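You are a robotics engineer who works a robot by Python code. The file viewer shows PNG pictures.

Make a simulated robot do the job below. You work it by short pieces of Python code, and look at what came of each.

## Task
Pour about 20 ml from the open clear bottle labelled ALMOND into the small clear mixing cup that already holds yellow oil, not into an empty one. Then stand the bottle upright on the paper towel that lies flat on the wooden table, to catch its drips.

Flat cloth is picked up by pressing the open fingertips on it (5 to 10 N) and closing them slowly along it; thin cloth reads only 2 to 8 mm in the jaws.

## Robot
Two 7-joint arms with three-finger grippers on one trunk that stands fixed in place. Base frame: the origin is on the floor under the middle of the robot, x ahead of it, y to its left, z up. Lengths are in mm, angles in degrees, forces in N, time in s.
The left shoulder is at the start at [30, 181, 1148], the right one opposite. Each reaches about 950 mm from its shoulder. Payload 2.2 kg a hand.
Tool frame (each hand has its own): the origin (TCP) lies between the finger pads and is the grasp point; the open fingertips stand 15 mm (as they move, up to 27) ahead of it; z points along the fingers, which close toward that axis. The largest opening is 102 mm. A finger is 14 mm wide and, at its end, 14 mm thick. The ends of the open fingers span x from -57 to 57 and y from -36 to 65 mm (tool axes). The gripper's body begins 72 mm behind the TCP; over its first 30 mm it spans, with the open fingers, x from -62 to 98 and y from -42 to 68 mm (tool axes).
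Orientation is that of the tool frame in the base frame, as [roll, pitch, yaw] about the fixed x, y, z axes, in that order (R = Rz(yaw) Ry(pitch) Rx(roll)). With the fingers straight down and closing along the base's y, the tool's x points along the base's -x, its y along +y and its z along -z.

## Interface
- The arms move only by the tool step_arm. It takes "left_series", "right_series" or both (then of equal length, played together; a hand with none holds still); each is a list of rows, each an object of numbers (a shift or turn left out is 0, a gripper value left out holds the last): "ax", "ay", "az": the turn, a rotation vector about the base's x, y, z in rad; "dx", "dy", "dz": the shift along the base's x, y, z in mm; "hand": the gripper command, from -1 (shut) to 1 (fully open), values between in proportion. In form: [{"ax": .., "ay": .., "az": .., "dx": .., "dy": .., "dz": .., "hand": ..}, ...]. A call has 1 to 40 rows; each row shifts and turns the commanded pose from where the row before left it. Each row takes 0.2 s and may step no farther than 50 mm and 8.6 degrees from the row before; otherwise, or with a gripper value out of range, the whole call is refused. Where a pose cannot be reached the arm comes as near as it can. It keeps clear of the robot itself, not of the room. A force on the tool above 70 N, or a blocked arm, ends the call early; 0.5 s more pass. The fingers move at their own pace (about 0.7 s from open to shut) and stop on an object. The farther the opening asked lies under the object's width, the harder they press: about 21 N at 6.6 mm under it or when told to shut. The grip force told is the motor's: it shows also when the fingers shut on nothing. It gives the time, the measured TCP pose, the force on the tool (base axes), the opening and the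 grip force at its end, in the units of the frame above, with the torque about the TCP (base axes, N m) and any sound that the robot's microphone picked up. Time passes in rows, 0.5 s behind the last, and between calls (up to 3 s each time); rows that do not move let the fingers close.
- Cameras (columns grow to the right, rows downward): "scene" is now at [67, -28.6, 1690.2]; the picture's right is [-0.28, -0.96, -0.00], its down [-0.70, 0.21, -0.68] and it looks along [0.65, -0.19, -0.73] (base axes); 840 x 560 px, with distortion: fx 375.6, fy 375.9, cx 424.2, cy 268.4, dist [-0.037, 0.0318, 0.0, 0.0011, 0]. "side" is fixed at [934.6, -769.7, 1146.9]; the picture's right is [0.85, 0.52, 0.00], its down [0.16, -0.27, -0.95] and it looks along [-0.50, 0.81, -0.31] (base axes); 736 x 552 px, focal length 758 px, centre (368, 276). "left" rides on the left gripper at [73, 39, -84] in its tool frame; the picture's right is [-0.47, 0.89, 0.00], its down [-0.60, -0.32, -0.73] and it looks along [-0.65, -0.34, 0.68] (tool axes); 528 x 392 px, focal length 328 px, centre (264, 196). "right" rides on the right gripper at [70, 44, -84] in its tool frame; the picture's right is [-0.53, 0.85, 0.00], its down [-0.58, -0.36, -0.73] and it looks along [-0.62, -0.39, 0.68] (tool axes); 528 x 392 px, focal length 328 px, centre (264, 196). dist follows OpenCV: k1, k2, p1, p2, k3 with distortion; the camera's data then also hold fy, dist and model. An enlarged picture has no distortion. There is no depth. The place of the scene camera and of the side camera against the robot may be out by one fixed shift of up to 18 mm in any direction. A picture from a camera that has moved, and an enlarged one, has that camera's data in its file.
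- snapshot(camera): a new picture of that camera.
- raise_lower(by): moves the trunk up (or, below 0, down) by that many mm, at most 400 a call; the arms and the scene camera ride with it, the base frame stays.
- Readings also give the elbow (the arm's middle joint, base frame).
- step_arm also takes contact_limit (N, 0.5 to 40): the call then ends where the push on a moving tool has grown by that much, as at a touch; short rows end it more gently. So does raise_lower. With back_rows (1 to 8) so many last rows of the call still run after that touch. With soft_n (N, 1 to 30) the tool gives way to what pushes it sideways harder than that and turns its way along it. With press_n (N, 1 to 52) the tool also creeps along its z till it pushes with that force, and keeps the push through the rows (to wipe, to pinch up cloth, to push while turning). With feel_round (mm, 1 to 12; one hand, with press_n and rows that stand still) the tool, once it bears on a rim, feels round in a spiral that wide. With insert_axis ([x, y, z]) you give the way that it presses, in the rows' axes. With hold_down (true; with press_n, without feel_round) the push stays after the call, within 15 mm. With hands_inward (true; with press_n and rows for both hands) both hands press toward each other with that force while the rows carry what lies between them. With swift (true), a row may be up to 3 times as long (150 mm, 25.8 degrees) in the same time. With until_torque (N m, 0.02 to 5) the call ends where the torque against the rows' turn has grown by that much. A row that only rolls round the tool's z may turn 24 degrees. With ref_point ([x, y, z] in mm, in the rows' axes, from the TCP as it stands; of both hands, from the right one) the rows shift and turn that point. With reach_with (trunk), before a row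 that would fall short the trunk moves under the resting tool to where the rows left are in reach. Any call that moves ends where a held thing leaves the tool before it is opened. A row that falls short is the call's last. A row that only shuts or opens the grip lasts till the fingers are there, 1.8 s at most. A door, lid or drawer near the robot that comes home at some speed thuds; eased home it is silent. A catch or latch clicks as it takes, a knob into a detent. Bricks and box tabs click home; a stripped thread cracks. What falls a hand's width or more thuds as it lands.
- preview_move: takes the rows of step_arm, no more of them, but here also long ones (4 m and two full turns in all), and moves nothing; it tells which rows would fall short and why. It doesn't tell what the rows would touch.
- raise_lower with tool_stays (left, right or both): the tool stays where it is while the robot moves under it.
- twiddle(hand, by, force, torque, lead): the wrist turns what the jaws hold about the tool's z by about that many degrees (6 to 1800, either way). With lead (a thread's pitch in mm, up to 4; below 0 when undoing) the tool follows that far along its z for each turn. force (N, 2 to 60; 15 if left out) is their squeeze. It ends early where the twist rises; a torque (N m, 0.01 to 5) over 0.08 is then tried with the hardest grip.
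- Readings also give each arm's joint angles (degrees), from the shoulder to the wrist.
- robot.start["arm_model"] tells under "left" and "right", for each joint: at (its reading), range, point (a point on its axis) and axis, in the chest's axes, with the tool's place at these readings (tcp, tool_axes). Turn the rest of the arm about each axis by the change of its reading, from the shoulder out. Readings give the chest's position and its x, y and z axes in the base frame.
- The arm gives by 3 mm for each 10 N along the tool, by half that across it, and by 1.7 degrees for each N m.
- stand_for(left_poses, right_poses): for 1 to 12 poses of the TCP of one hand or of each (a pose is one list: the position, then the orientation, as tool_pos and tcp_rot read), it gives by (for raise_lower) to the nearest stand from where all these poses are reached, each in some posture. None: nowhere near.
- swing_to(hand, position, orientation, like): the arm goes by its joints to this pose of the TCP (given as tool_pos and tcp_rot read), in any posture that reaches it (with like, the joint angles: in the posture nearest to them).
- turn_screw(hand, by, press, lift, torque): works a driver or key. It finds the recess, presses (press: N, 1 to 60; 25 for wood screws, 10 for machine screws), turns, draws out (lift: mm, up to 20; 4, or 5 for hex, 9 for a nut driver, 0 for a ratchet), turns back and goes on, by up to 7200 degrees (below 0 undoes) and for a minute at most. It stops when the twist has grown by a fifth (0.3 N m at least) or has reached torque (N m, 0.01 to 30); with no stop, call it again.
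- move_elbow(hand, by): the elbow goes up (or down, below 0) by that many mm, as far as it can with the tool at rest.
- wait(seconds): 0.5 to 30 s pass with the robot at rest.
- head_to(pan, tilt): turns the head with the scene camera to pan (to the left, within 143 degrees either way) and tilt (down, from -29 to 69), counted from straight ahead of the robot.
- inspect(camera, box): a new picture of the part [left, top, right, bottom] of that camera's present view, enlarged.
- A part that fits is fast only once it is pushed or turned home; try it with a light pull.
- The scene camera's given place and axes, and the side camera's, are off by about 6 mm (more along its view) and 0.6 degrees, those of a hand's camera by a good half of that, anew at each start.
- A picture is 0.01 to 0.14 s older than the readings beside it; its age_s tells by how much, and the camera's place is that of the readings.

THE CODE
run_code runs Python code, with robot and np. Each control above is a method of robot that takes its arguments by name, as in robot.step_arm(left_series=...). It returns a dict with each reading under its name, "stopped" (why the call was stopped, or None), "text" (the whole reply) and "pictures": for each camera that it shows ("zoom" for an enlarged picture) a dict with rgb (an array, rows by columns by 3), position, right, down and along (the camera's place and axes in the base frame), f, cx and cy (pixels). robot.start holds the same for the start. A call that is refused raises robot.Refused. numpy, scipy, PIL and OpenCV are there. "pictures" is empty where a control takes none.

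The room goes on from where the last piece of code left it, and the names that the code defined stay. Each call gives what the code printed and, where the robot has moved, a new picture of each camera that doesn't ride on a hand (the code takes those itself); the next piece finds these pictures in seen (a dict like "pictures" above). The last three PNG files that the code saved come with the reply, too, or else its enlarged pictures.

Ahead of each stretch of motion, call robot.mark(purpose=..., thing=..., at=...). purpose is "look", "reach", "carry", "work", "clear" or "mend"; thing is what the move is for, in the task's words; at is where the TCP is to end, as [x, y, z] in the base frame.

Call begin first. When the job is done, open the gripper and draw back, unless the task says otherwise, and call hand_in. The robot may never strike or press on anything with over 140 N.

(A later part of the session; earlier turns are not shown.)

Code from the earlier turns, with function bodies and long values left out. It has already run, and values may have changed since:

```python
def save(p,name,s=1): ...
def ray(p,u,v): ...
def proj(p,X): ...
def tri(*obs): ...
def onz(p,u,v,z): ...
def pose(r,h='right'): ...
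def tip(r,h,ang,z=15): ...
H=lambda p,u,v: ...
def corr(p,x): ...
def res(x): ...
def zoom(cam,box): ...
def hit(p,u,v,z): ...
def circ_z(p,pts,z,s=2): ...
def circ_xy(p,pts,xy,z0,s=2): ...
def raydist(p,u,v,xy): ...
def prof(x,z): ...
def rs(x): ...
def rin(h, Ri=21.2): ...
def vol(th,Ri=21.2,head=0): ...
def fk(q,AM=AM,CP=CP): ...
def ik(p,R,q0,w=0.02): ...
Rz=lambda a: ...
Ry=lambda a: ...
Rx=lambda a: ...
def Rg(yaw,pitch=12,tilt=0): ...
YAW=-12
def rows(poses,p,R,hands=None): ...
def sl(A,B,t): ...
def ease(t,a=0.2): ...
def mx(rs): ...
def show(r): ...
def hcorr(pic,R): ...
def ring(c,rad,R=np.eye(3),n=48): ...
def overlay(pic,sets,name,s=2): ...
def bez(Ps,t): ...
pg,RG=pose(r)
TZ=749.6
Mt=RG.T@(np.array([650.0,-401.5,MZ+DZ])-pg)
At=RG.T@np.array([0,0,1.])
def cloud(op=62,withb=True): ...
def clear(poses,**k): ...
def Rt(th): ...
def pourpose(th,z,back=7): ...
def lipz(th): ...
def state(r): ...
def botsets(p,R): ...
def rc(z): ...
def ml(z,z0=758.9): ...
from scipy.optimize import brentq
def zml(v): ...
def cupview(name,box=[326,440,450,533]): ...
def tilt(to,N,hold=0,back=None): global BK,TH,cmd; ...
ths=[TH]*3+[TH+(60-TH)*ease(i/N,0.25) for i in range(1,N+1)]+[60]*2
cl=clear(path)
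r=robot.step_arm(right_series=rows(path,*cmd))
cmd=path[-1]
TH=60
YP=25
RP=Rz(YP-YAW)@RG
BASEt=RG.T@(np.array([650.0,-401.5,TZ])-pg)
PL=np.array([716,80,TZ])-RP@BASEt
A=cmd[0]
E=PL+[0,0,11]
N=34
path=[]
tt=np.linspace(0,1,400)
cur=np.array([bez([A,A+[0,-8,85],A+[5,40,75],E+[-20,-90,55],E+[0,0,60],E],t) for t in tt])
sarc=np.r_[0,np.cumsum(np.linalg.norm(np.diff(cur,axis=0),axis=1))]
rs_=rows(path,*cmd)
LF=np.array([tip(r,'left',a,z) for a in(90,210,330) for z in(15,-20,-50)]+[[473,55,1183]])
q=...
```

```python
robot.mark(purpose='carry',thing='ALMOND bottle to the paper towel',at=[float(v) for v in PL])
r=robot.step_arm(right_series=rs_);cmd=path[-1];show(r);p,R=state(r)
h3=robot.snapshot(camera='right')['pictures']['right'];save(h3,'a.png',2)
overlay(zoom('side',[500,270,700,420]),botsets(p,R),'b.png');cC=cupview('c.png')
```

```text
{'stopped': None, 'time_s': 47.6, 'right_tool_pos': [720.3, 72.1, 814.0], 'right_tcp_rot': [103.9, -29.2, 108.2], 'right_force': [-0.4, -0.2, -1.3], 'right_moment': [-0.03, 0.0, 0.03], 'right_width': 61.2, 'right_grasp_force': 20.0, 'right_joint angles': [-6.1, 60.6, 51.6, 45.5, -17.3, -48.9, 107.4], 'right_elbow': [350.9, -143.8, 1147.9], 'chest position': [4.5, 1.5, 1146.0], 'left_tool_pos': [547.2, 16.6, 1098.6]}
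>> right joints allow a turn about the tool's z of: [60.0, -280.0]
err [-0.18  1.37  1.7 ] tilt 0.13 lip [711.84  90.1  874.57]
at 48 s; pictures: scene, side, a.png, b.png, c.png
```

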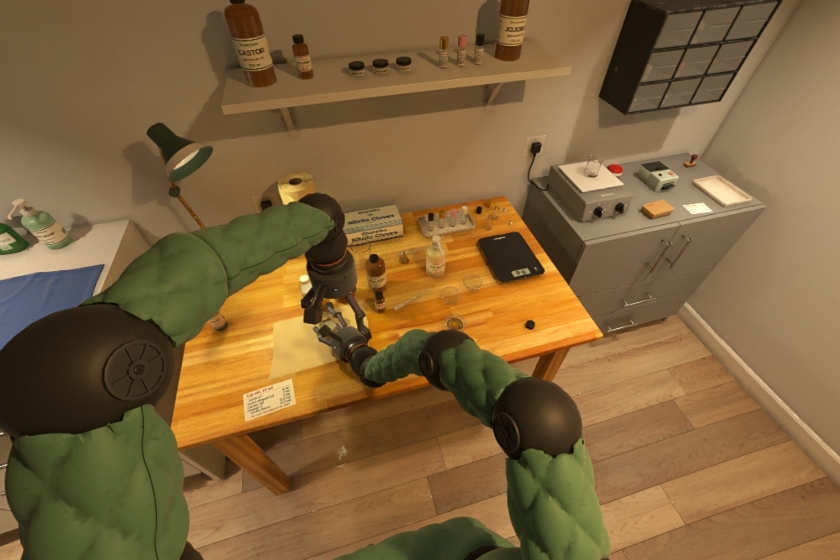

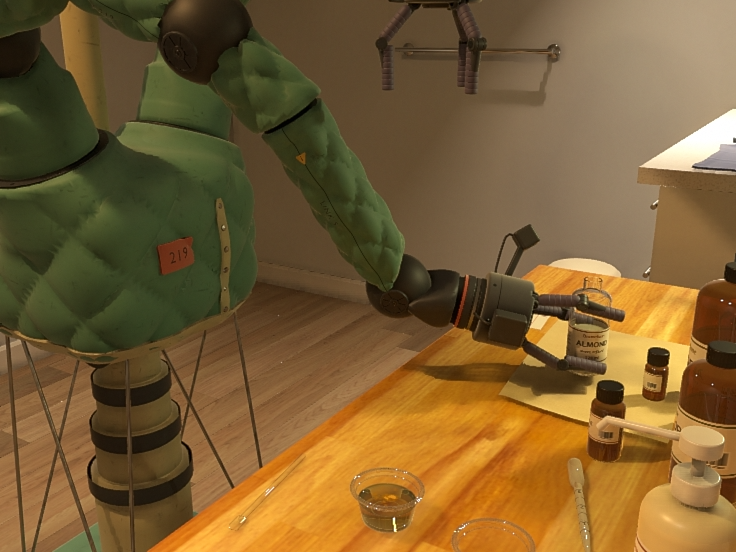

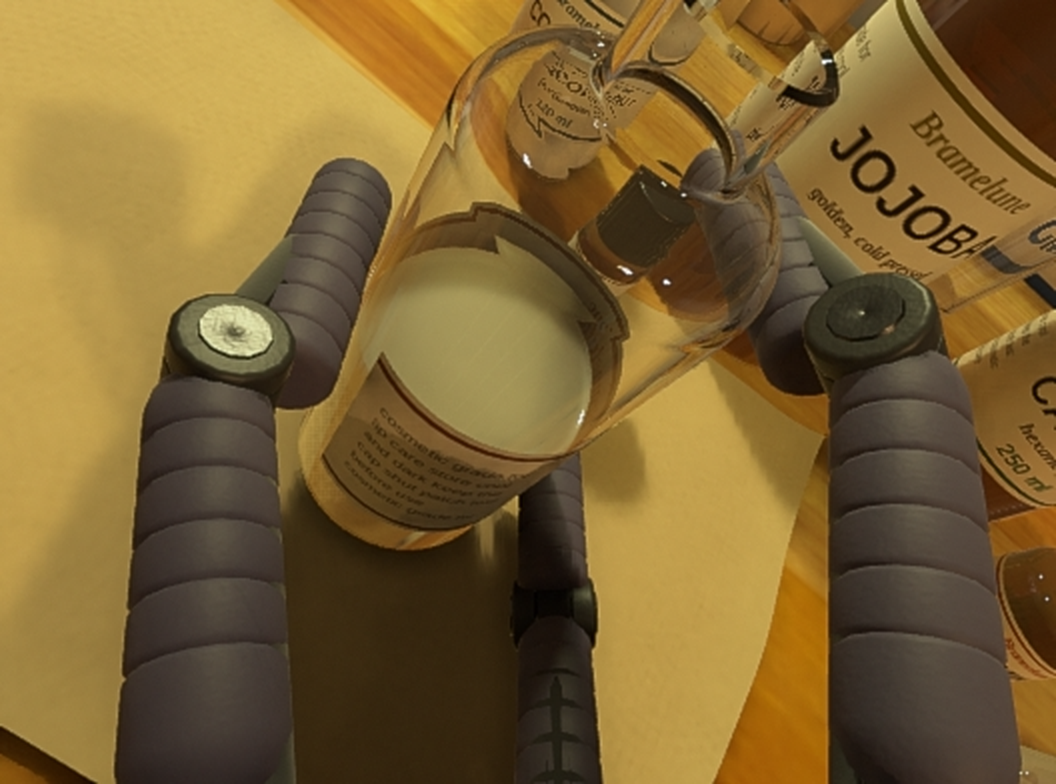

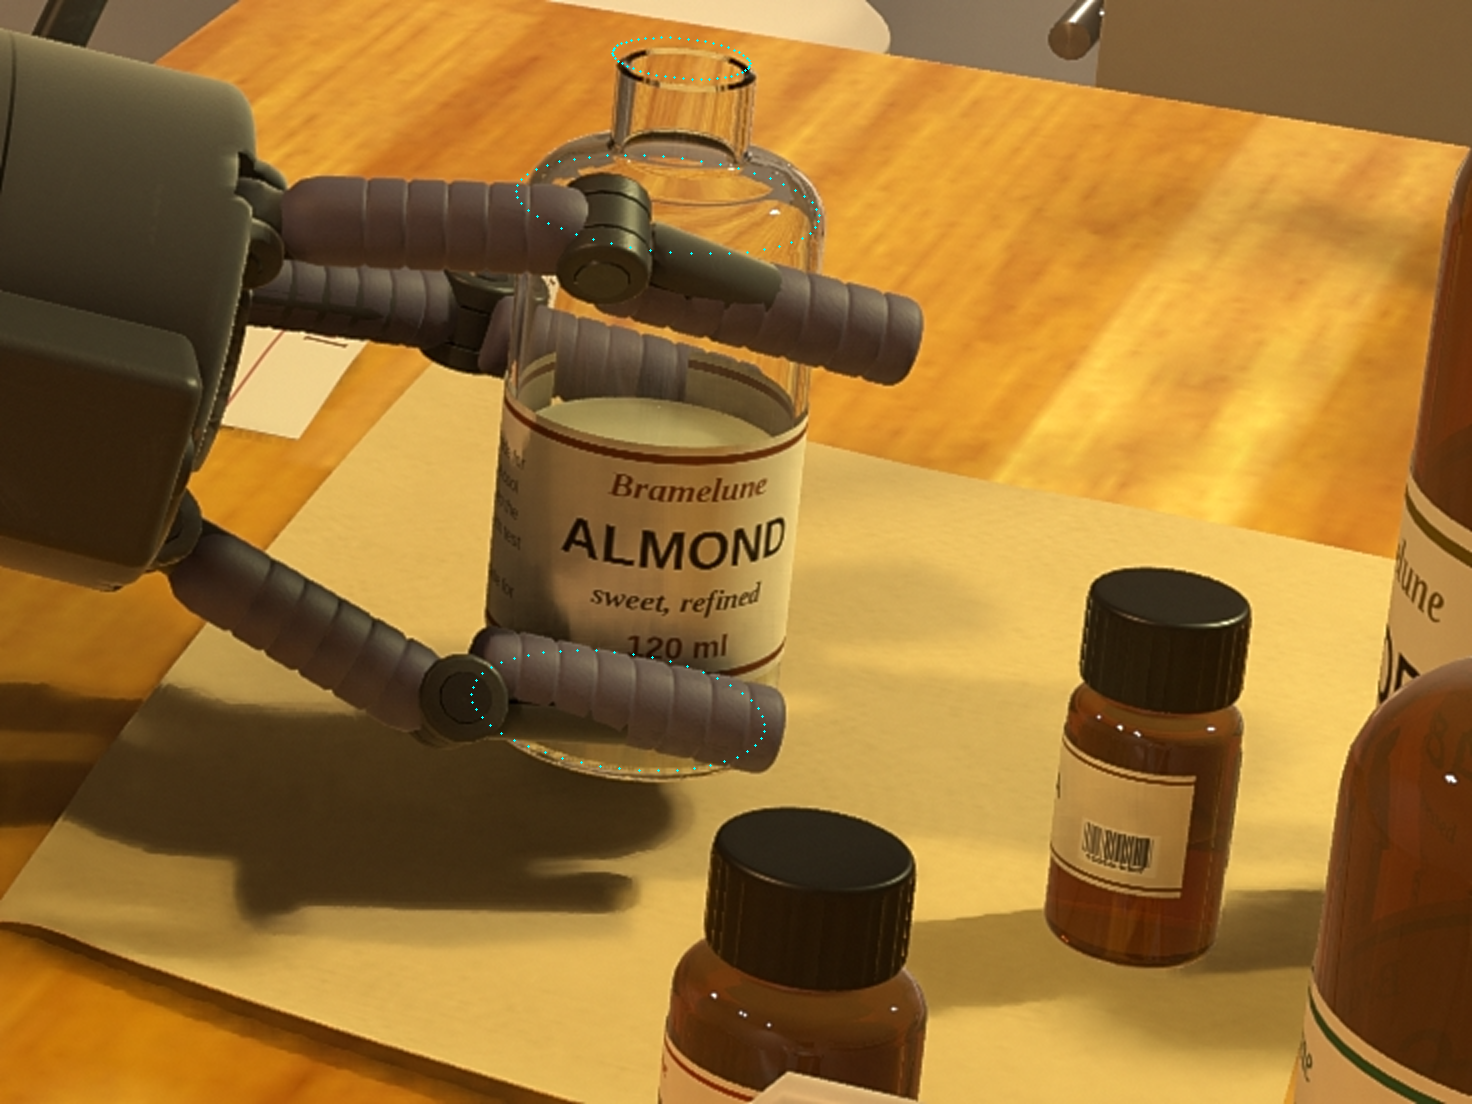

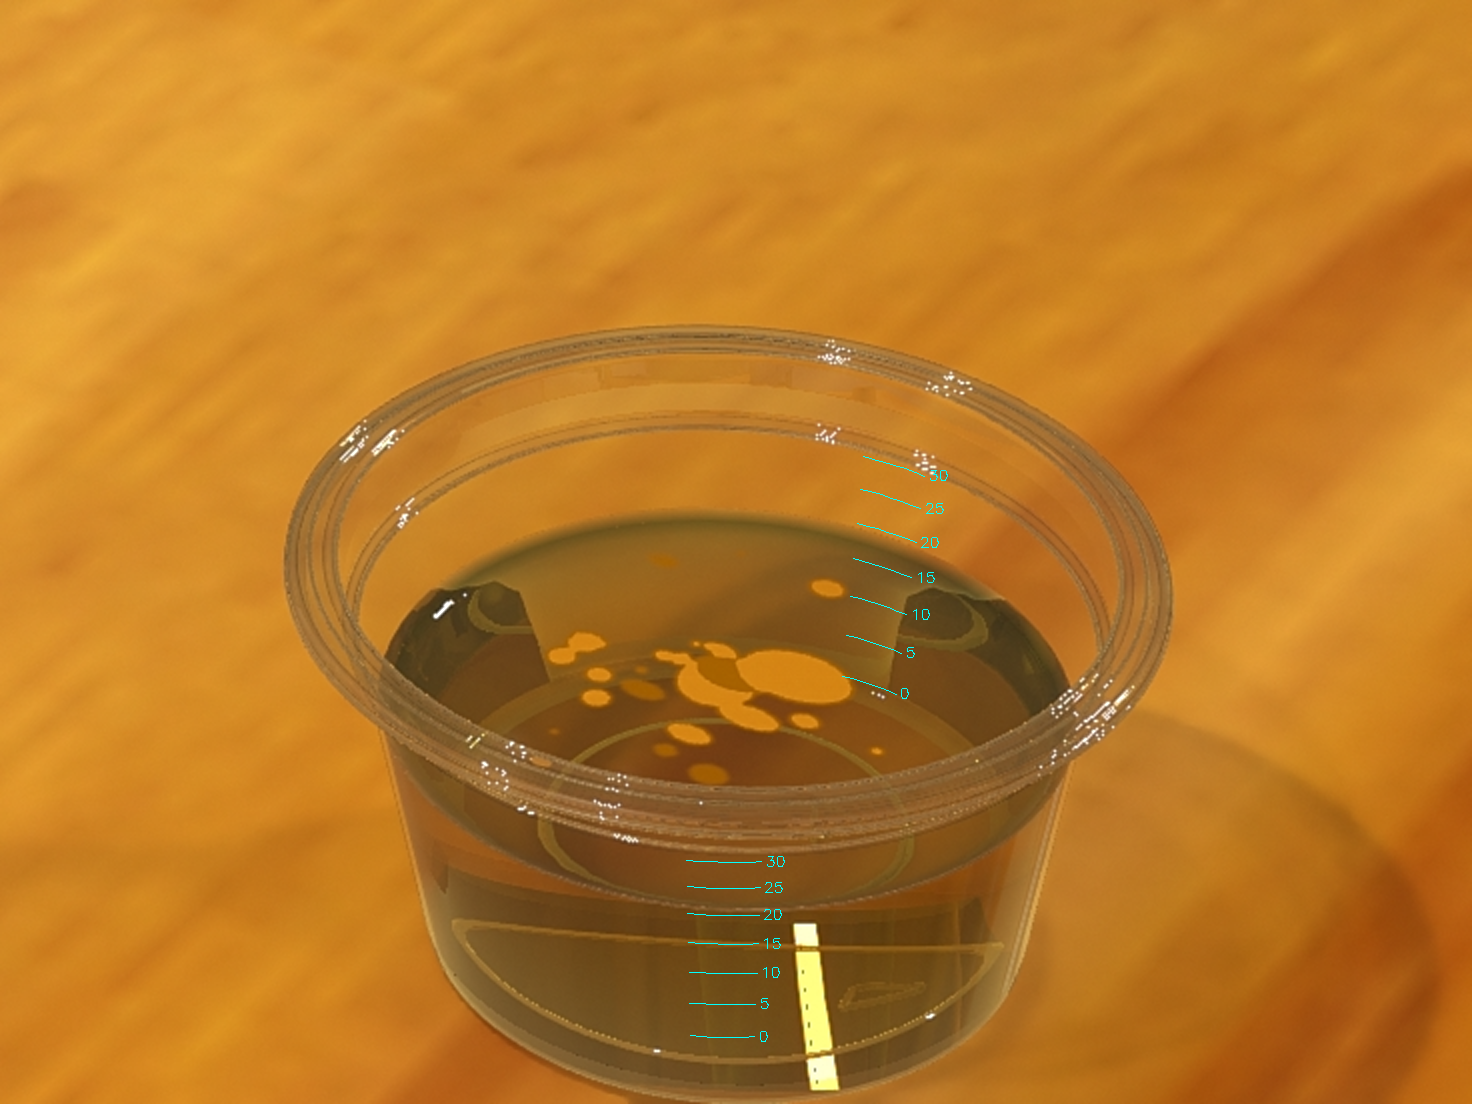

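```python
r=robot.step_arm(right_series=[{'dz':d} for d in(-3,-3,-2,-1.5,-1,-1,-1,-1,-1,-1)],contact_limit=3);show(r)
p,R=pose(r);print(np.degrees(np.arccos((R@At)[2])))
save(zoom('side',[500,270,700,420]),'b.png',2)
```

```text
{'stopped': "stopped in row 10 (right hand): the force on the tool changed by as much as was asked; the commanded pose now lies on the row's line, as far along as the tool got", 'time_s': 50.0, 'right_tool_pos': [720.4, 70.9, 801.6], 'right_tcp_rot': [103.9, -29.2, 108.2], 'right_force': [-0.9, -1.6, 0.7], 'right_moment': [-0.02, 0.01, 0.01], 'right_width': 61.2, 'right_grasp_force': 19.6, 'right_joint angles': [-5.5, 62.8, 50.9, 44.3, -17.9, -49.1, 107.6], 'right_elbow': [353.3, -142.9, 1136.9], 'chest position': [4.3, 1.4, 1146.0], 'left_tool_pos': [547.2, 16.6, 1098.5]}
>> right joints allow a turn about the tool's z of: [60.0, -280.0]
>> stopped in row 10 (right hand): the force on the tool changed by as much as was asked; the commanded pose now lies on the row's line, as far along as the tool got
0.1327120514956464
at 50 s; pictures: scene, side, b.png
```

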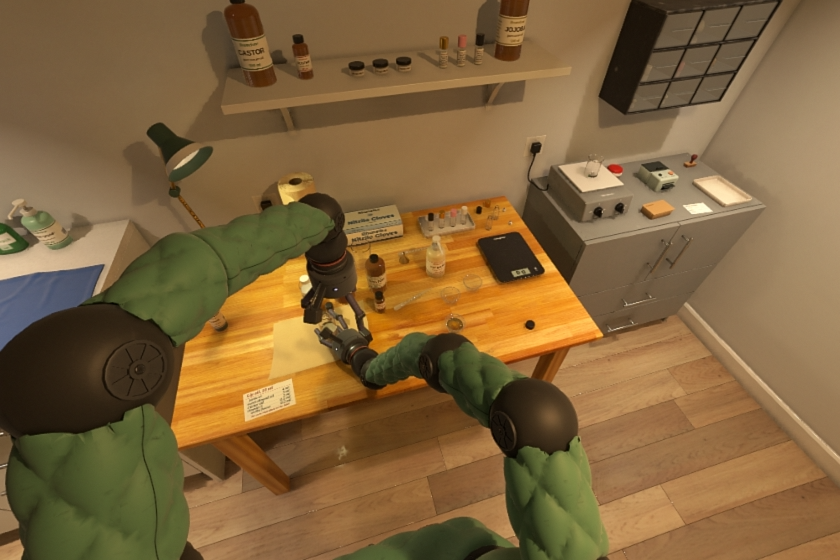

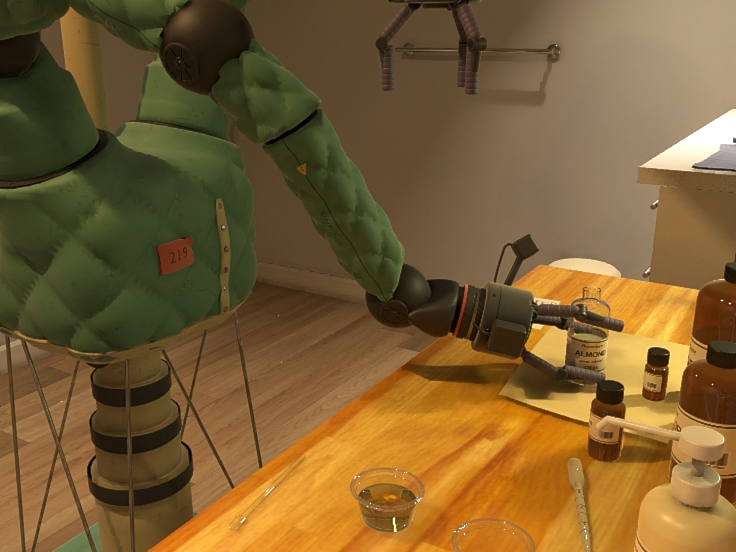

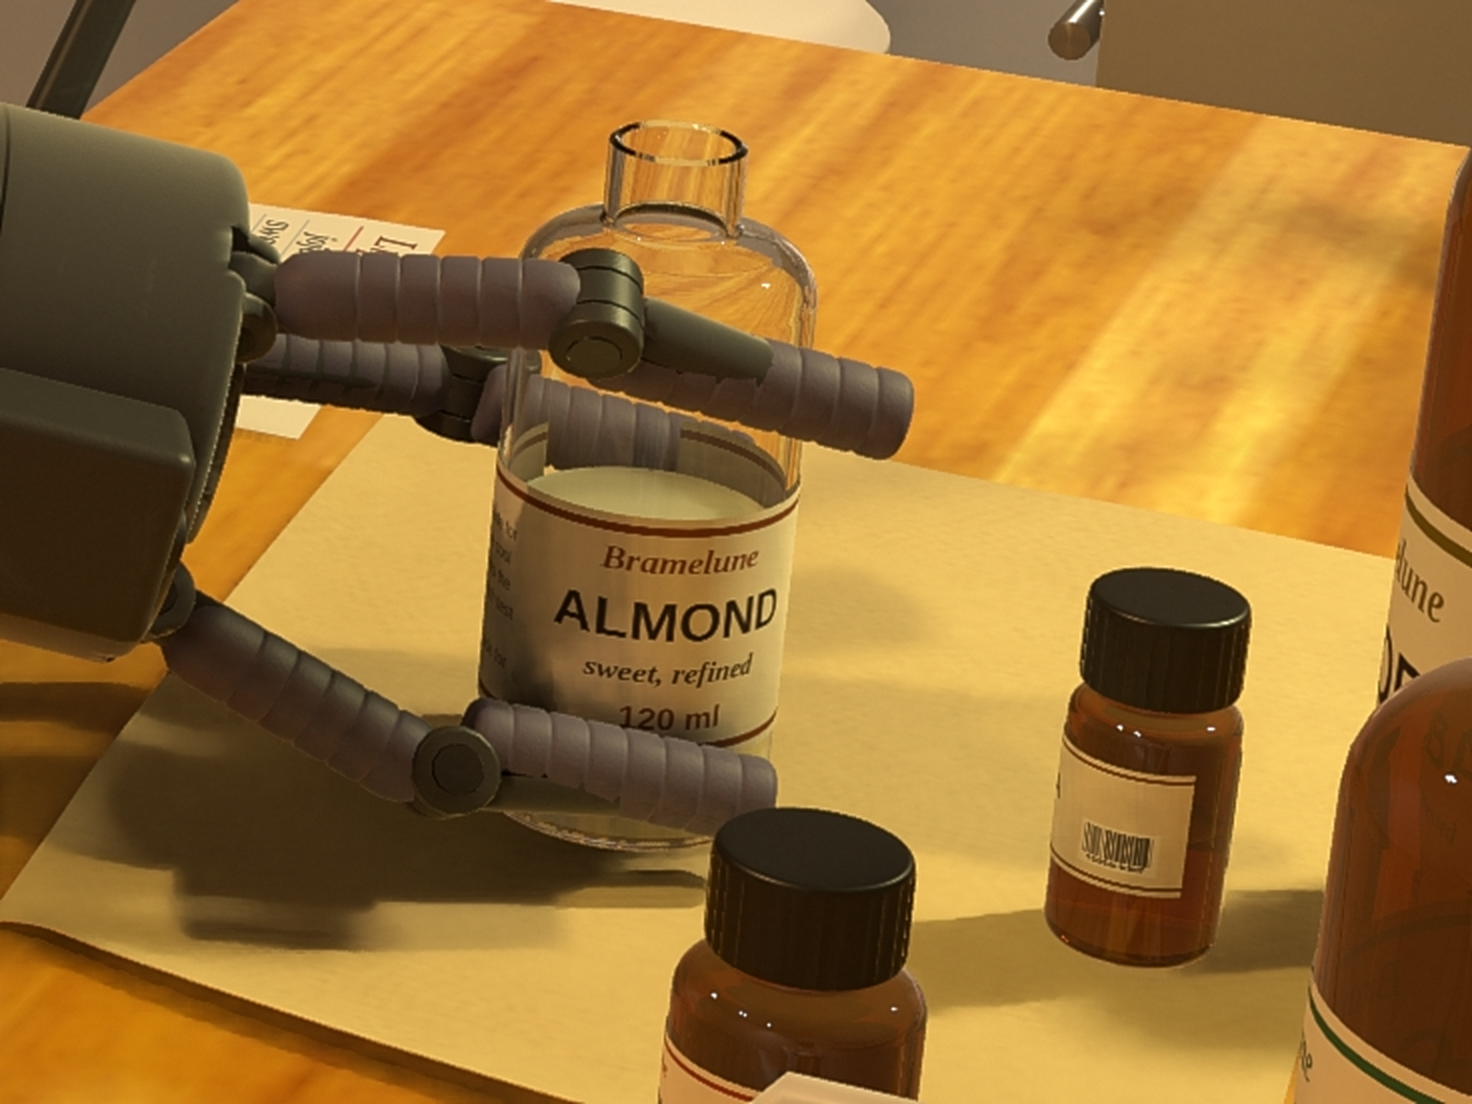

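```python
f2=Rz(YP)[:,0];l2_=Rz(YP)[:,1]
END=p-115*f2-3.5*l2_+[0,0,65]
robot.mark(purpose='clear',thing='ALMOND bottle on the paper towel',at=[float(v) for v in END])
r=robot.step_arm(right_series=[{'hand':h} for h in(0.28,0.4,0.52)]);print(r['stopped'],r['right_width'],r['right_force'],r['right_tool_pos'])
if r['right_width']>72 and not r['stopped']:
    N=12;path=[];hands=[]
    for i in range(1,N+1):
        t=ease(i/N,0.35);a=bez([p,p-50*f2-4.5*l2_+[0,0,24],END],t);path.append((a,R));hands.append(float(np.clip(0.52+(a[2]-p[2]-6)/45,0.52,1)))
    rs_=rows(path,p,R,hands);pv=robot.preview_move(right_series=rs_)['text'];print(pv)
    if 'every row' in pv:
        r=robot.step_arm(right_series=rs_);show(r)
e1=zoom('side',[500,270,700,420]);save(e1,'a.png',2);save(zoom('scene',[260,230,550,420]),'b.png');save(zoom('side',[220,412,440,552]),'c.png')
```

```text
None 75.2 [-0.5, 0.8, -0.2] [720.8, 71.3, 802.2]
every row is in reach
{'stopped': None, 'time_s': 54.2, 'right_tool_pos': [618.6, 17.7, 866.1], 'right_tcp_rot': [103.6, -29.4, 108.3], 'right_force': [-0.2, -0.1, 0.8], 'right_moment': [-0.01, 0.0, 0.0], 'right_width': 99.9, 'right_grasp_force': 0.0, 'right_joint angles': [-2.8, 35.3, 65.9, 68.6, -18.5, -60.7, 104.1], 'right_elbow': [314.5, -196.4, 1230.4], 'chest position': [4.0, -0.5, 1145.6], 'left_tool_pos': [547.1, 16.3, 1098.6]}
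>> right joints allow a turn about the tool's z of: [70.0, -280.0]
at 54 s; pictures: scene, side, a.png, b.png, c.png
```

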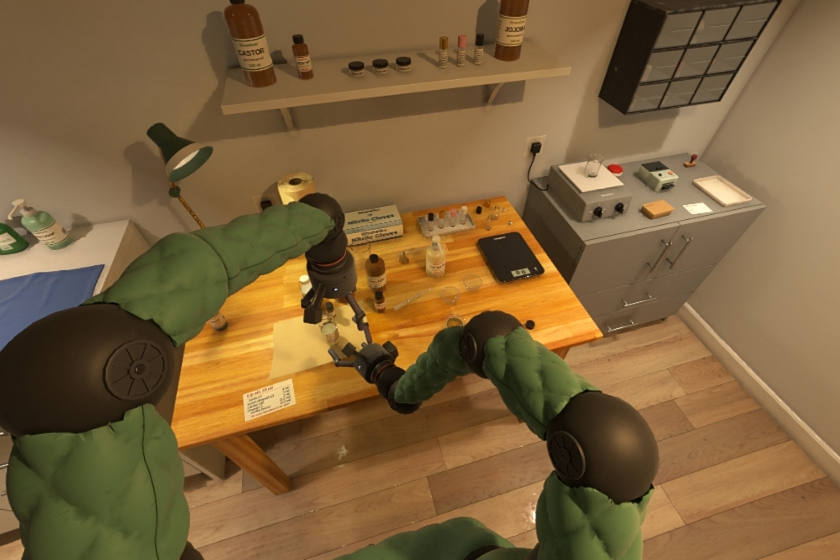

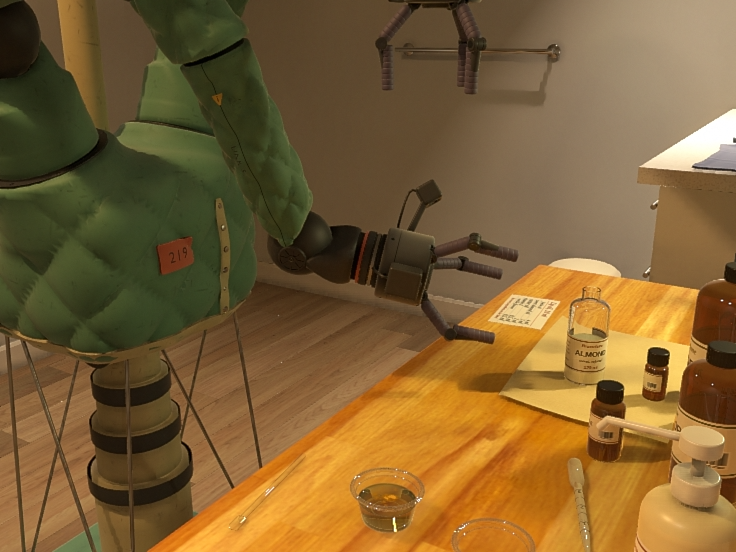

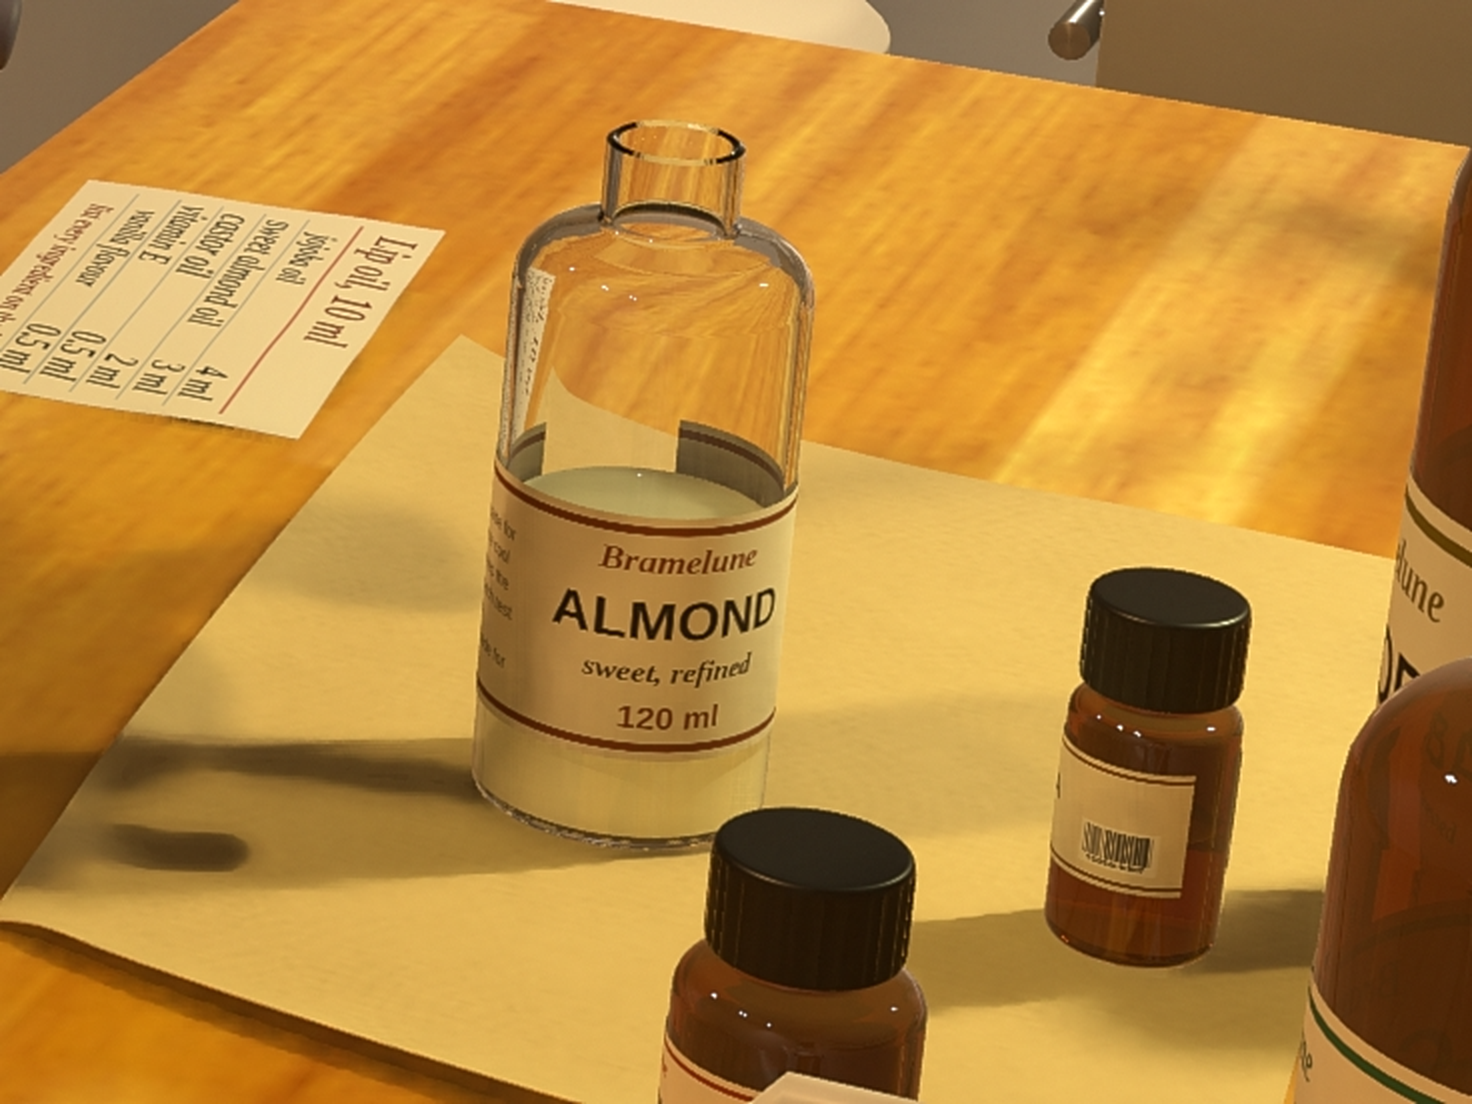

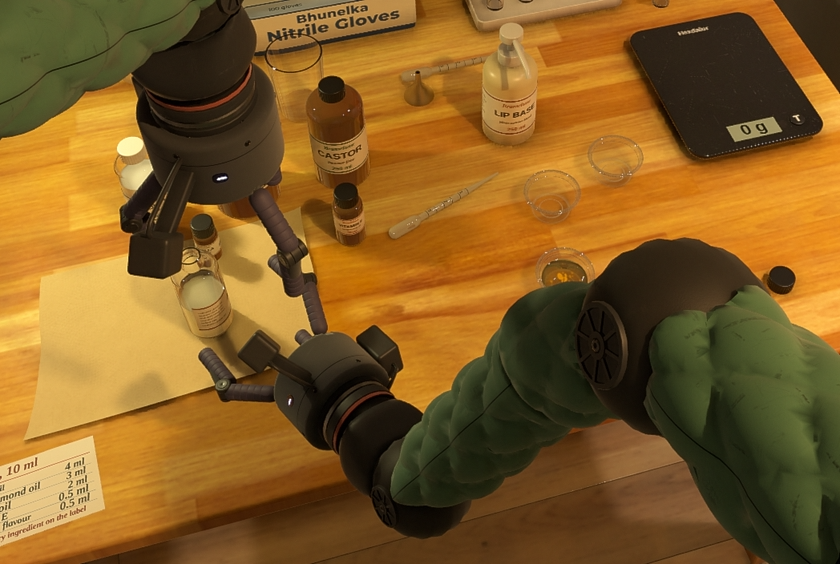

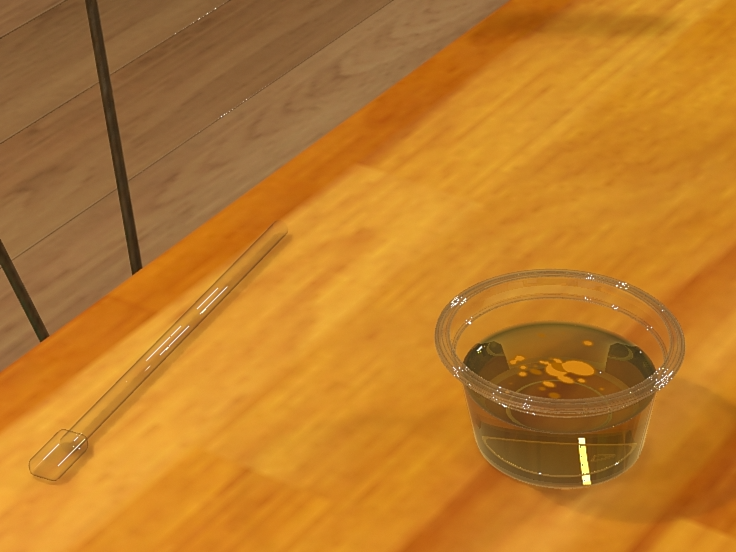

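```python
bxy=(p+R@Mt)[:2]
o,d=ray(e1,676/2,143/2);t=(bxy-o[:2])@d[:2]/(d[:2]@d[:2]);Mo=o+t*d
def lev(u,v,rad): return brentq(lambda z:np.linalg.norm(hit(e1,u/2,v/2,z)[:2]-Mo[:2])-rad,785,806)
for rad in(21.2,20):
    z=lev(650,468,rad);drop=(Mo[2]-z)-(863.2-816.5);print(Mo,round(z,1),round(drop,1),'ml',round(np.pi*21.2**2*drop/1000,1))
```

```text
[716.6   80.46 862.29] 799.1 16.5 ml 23.2
[716.6   80.46 862.29] 799.6 16.0 ml 22.6
at 54 s; pictures: none, as the robot has not moved
```

Request:
hand_in()

```text
Handed in.
```

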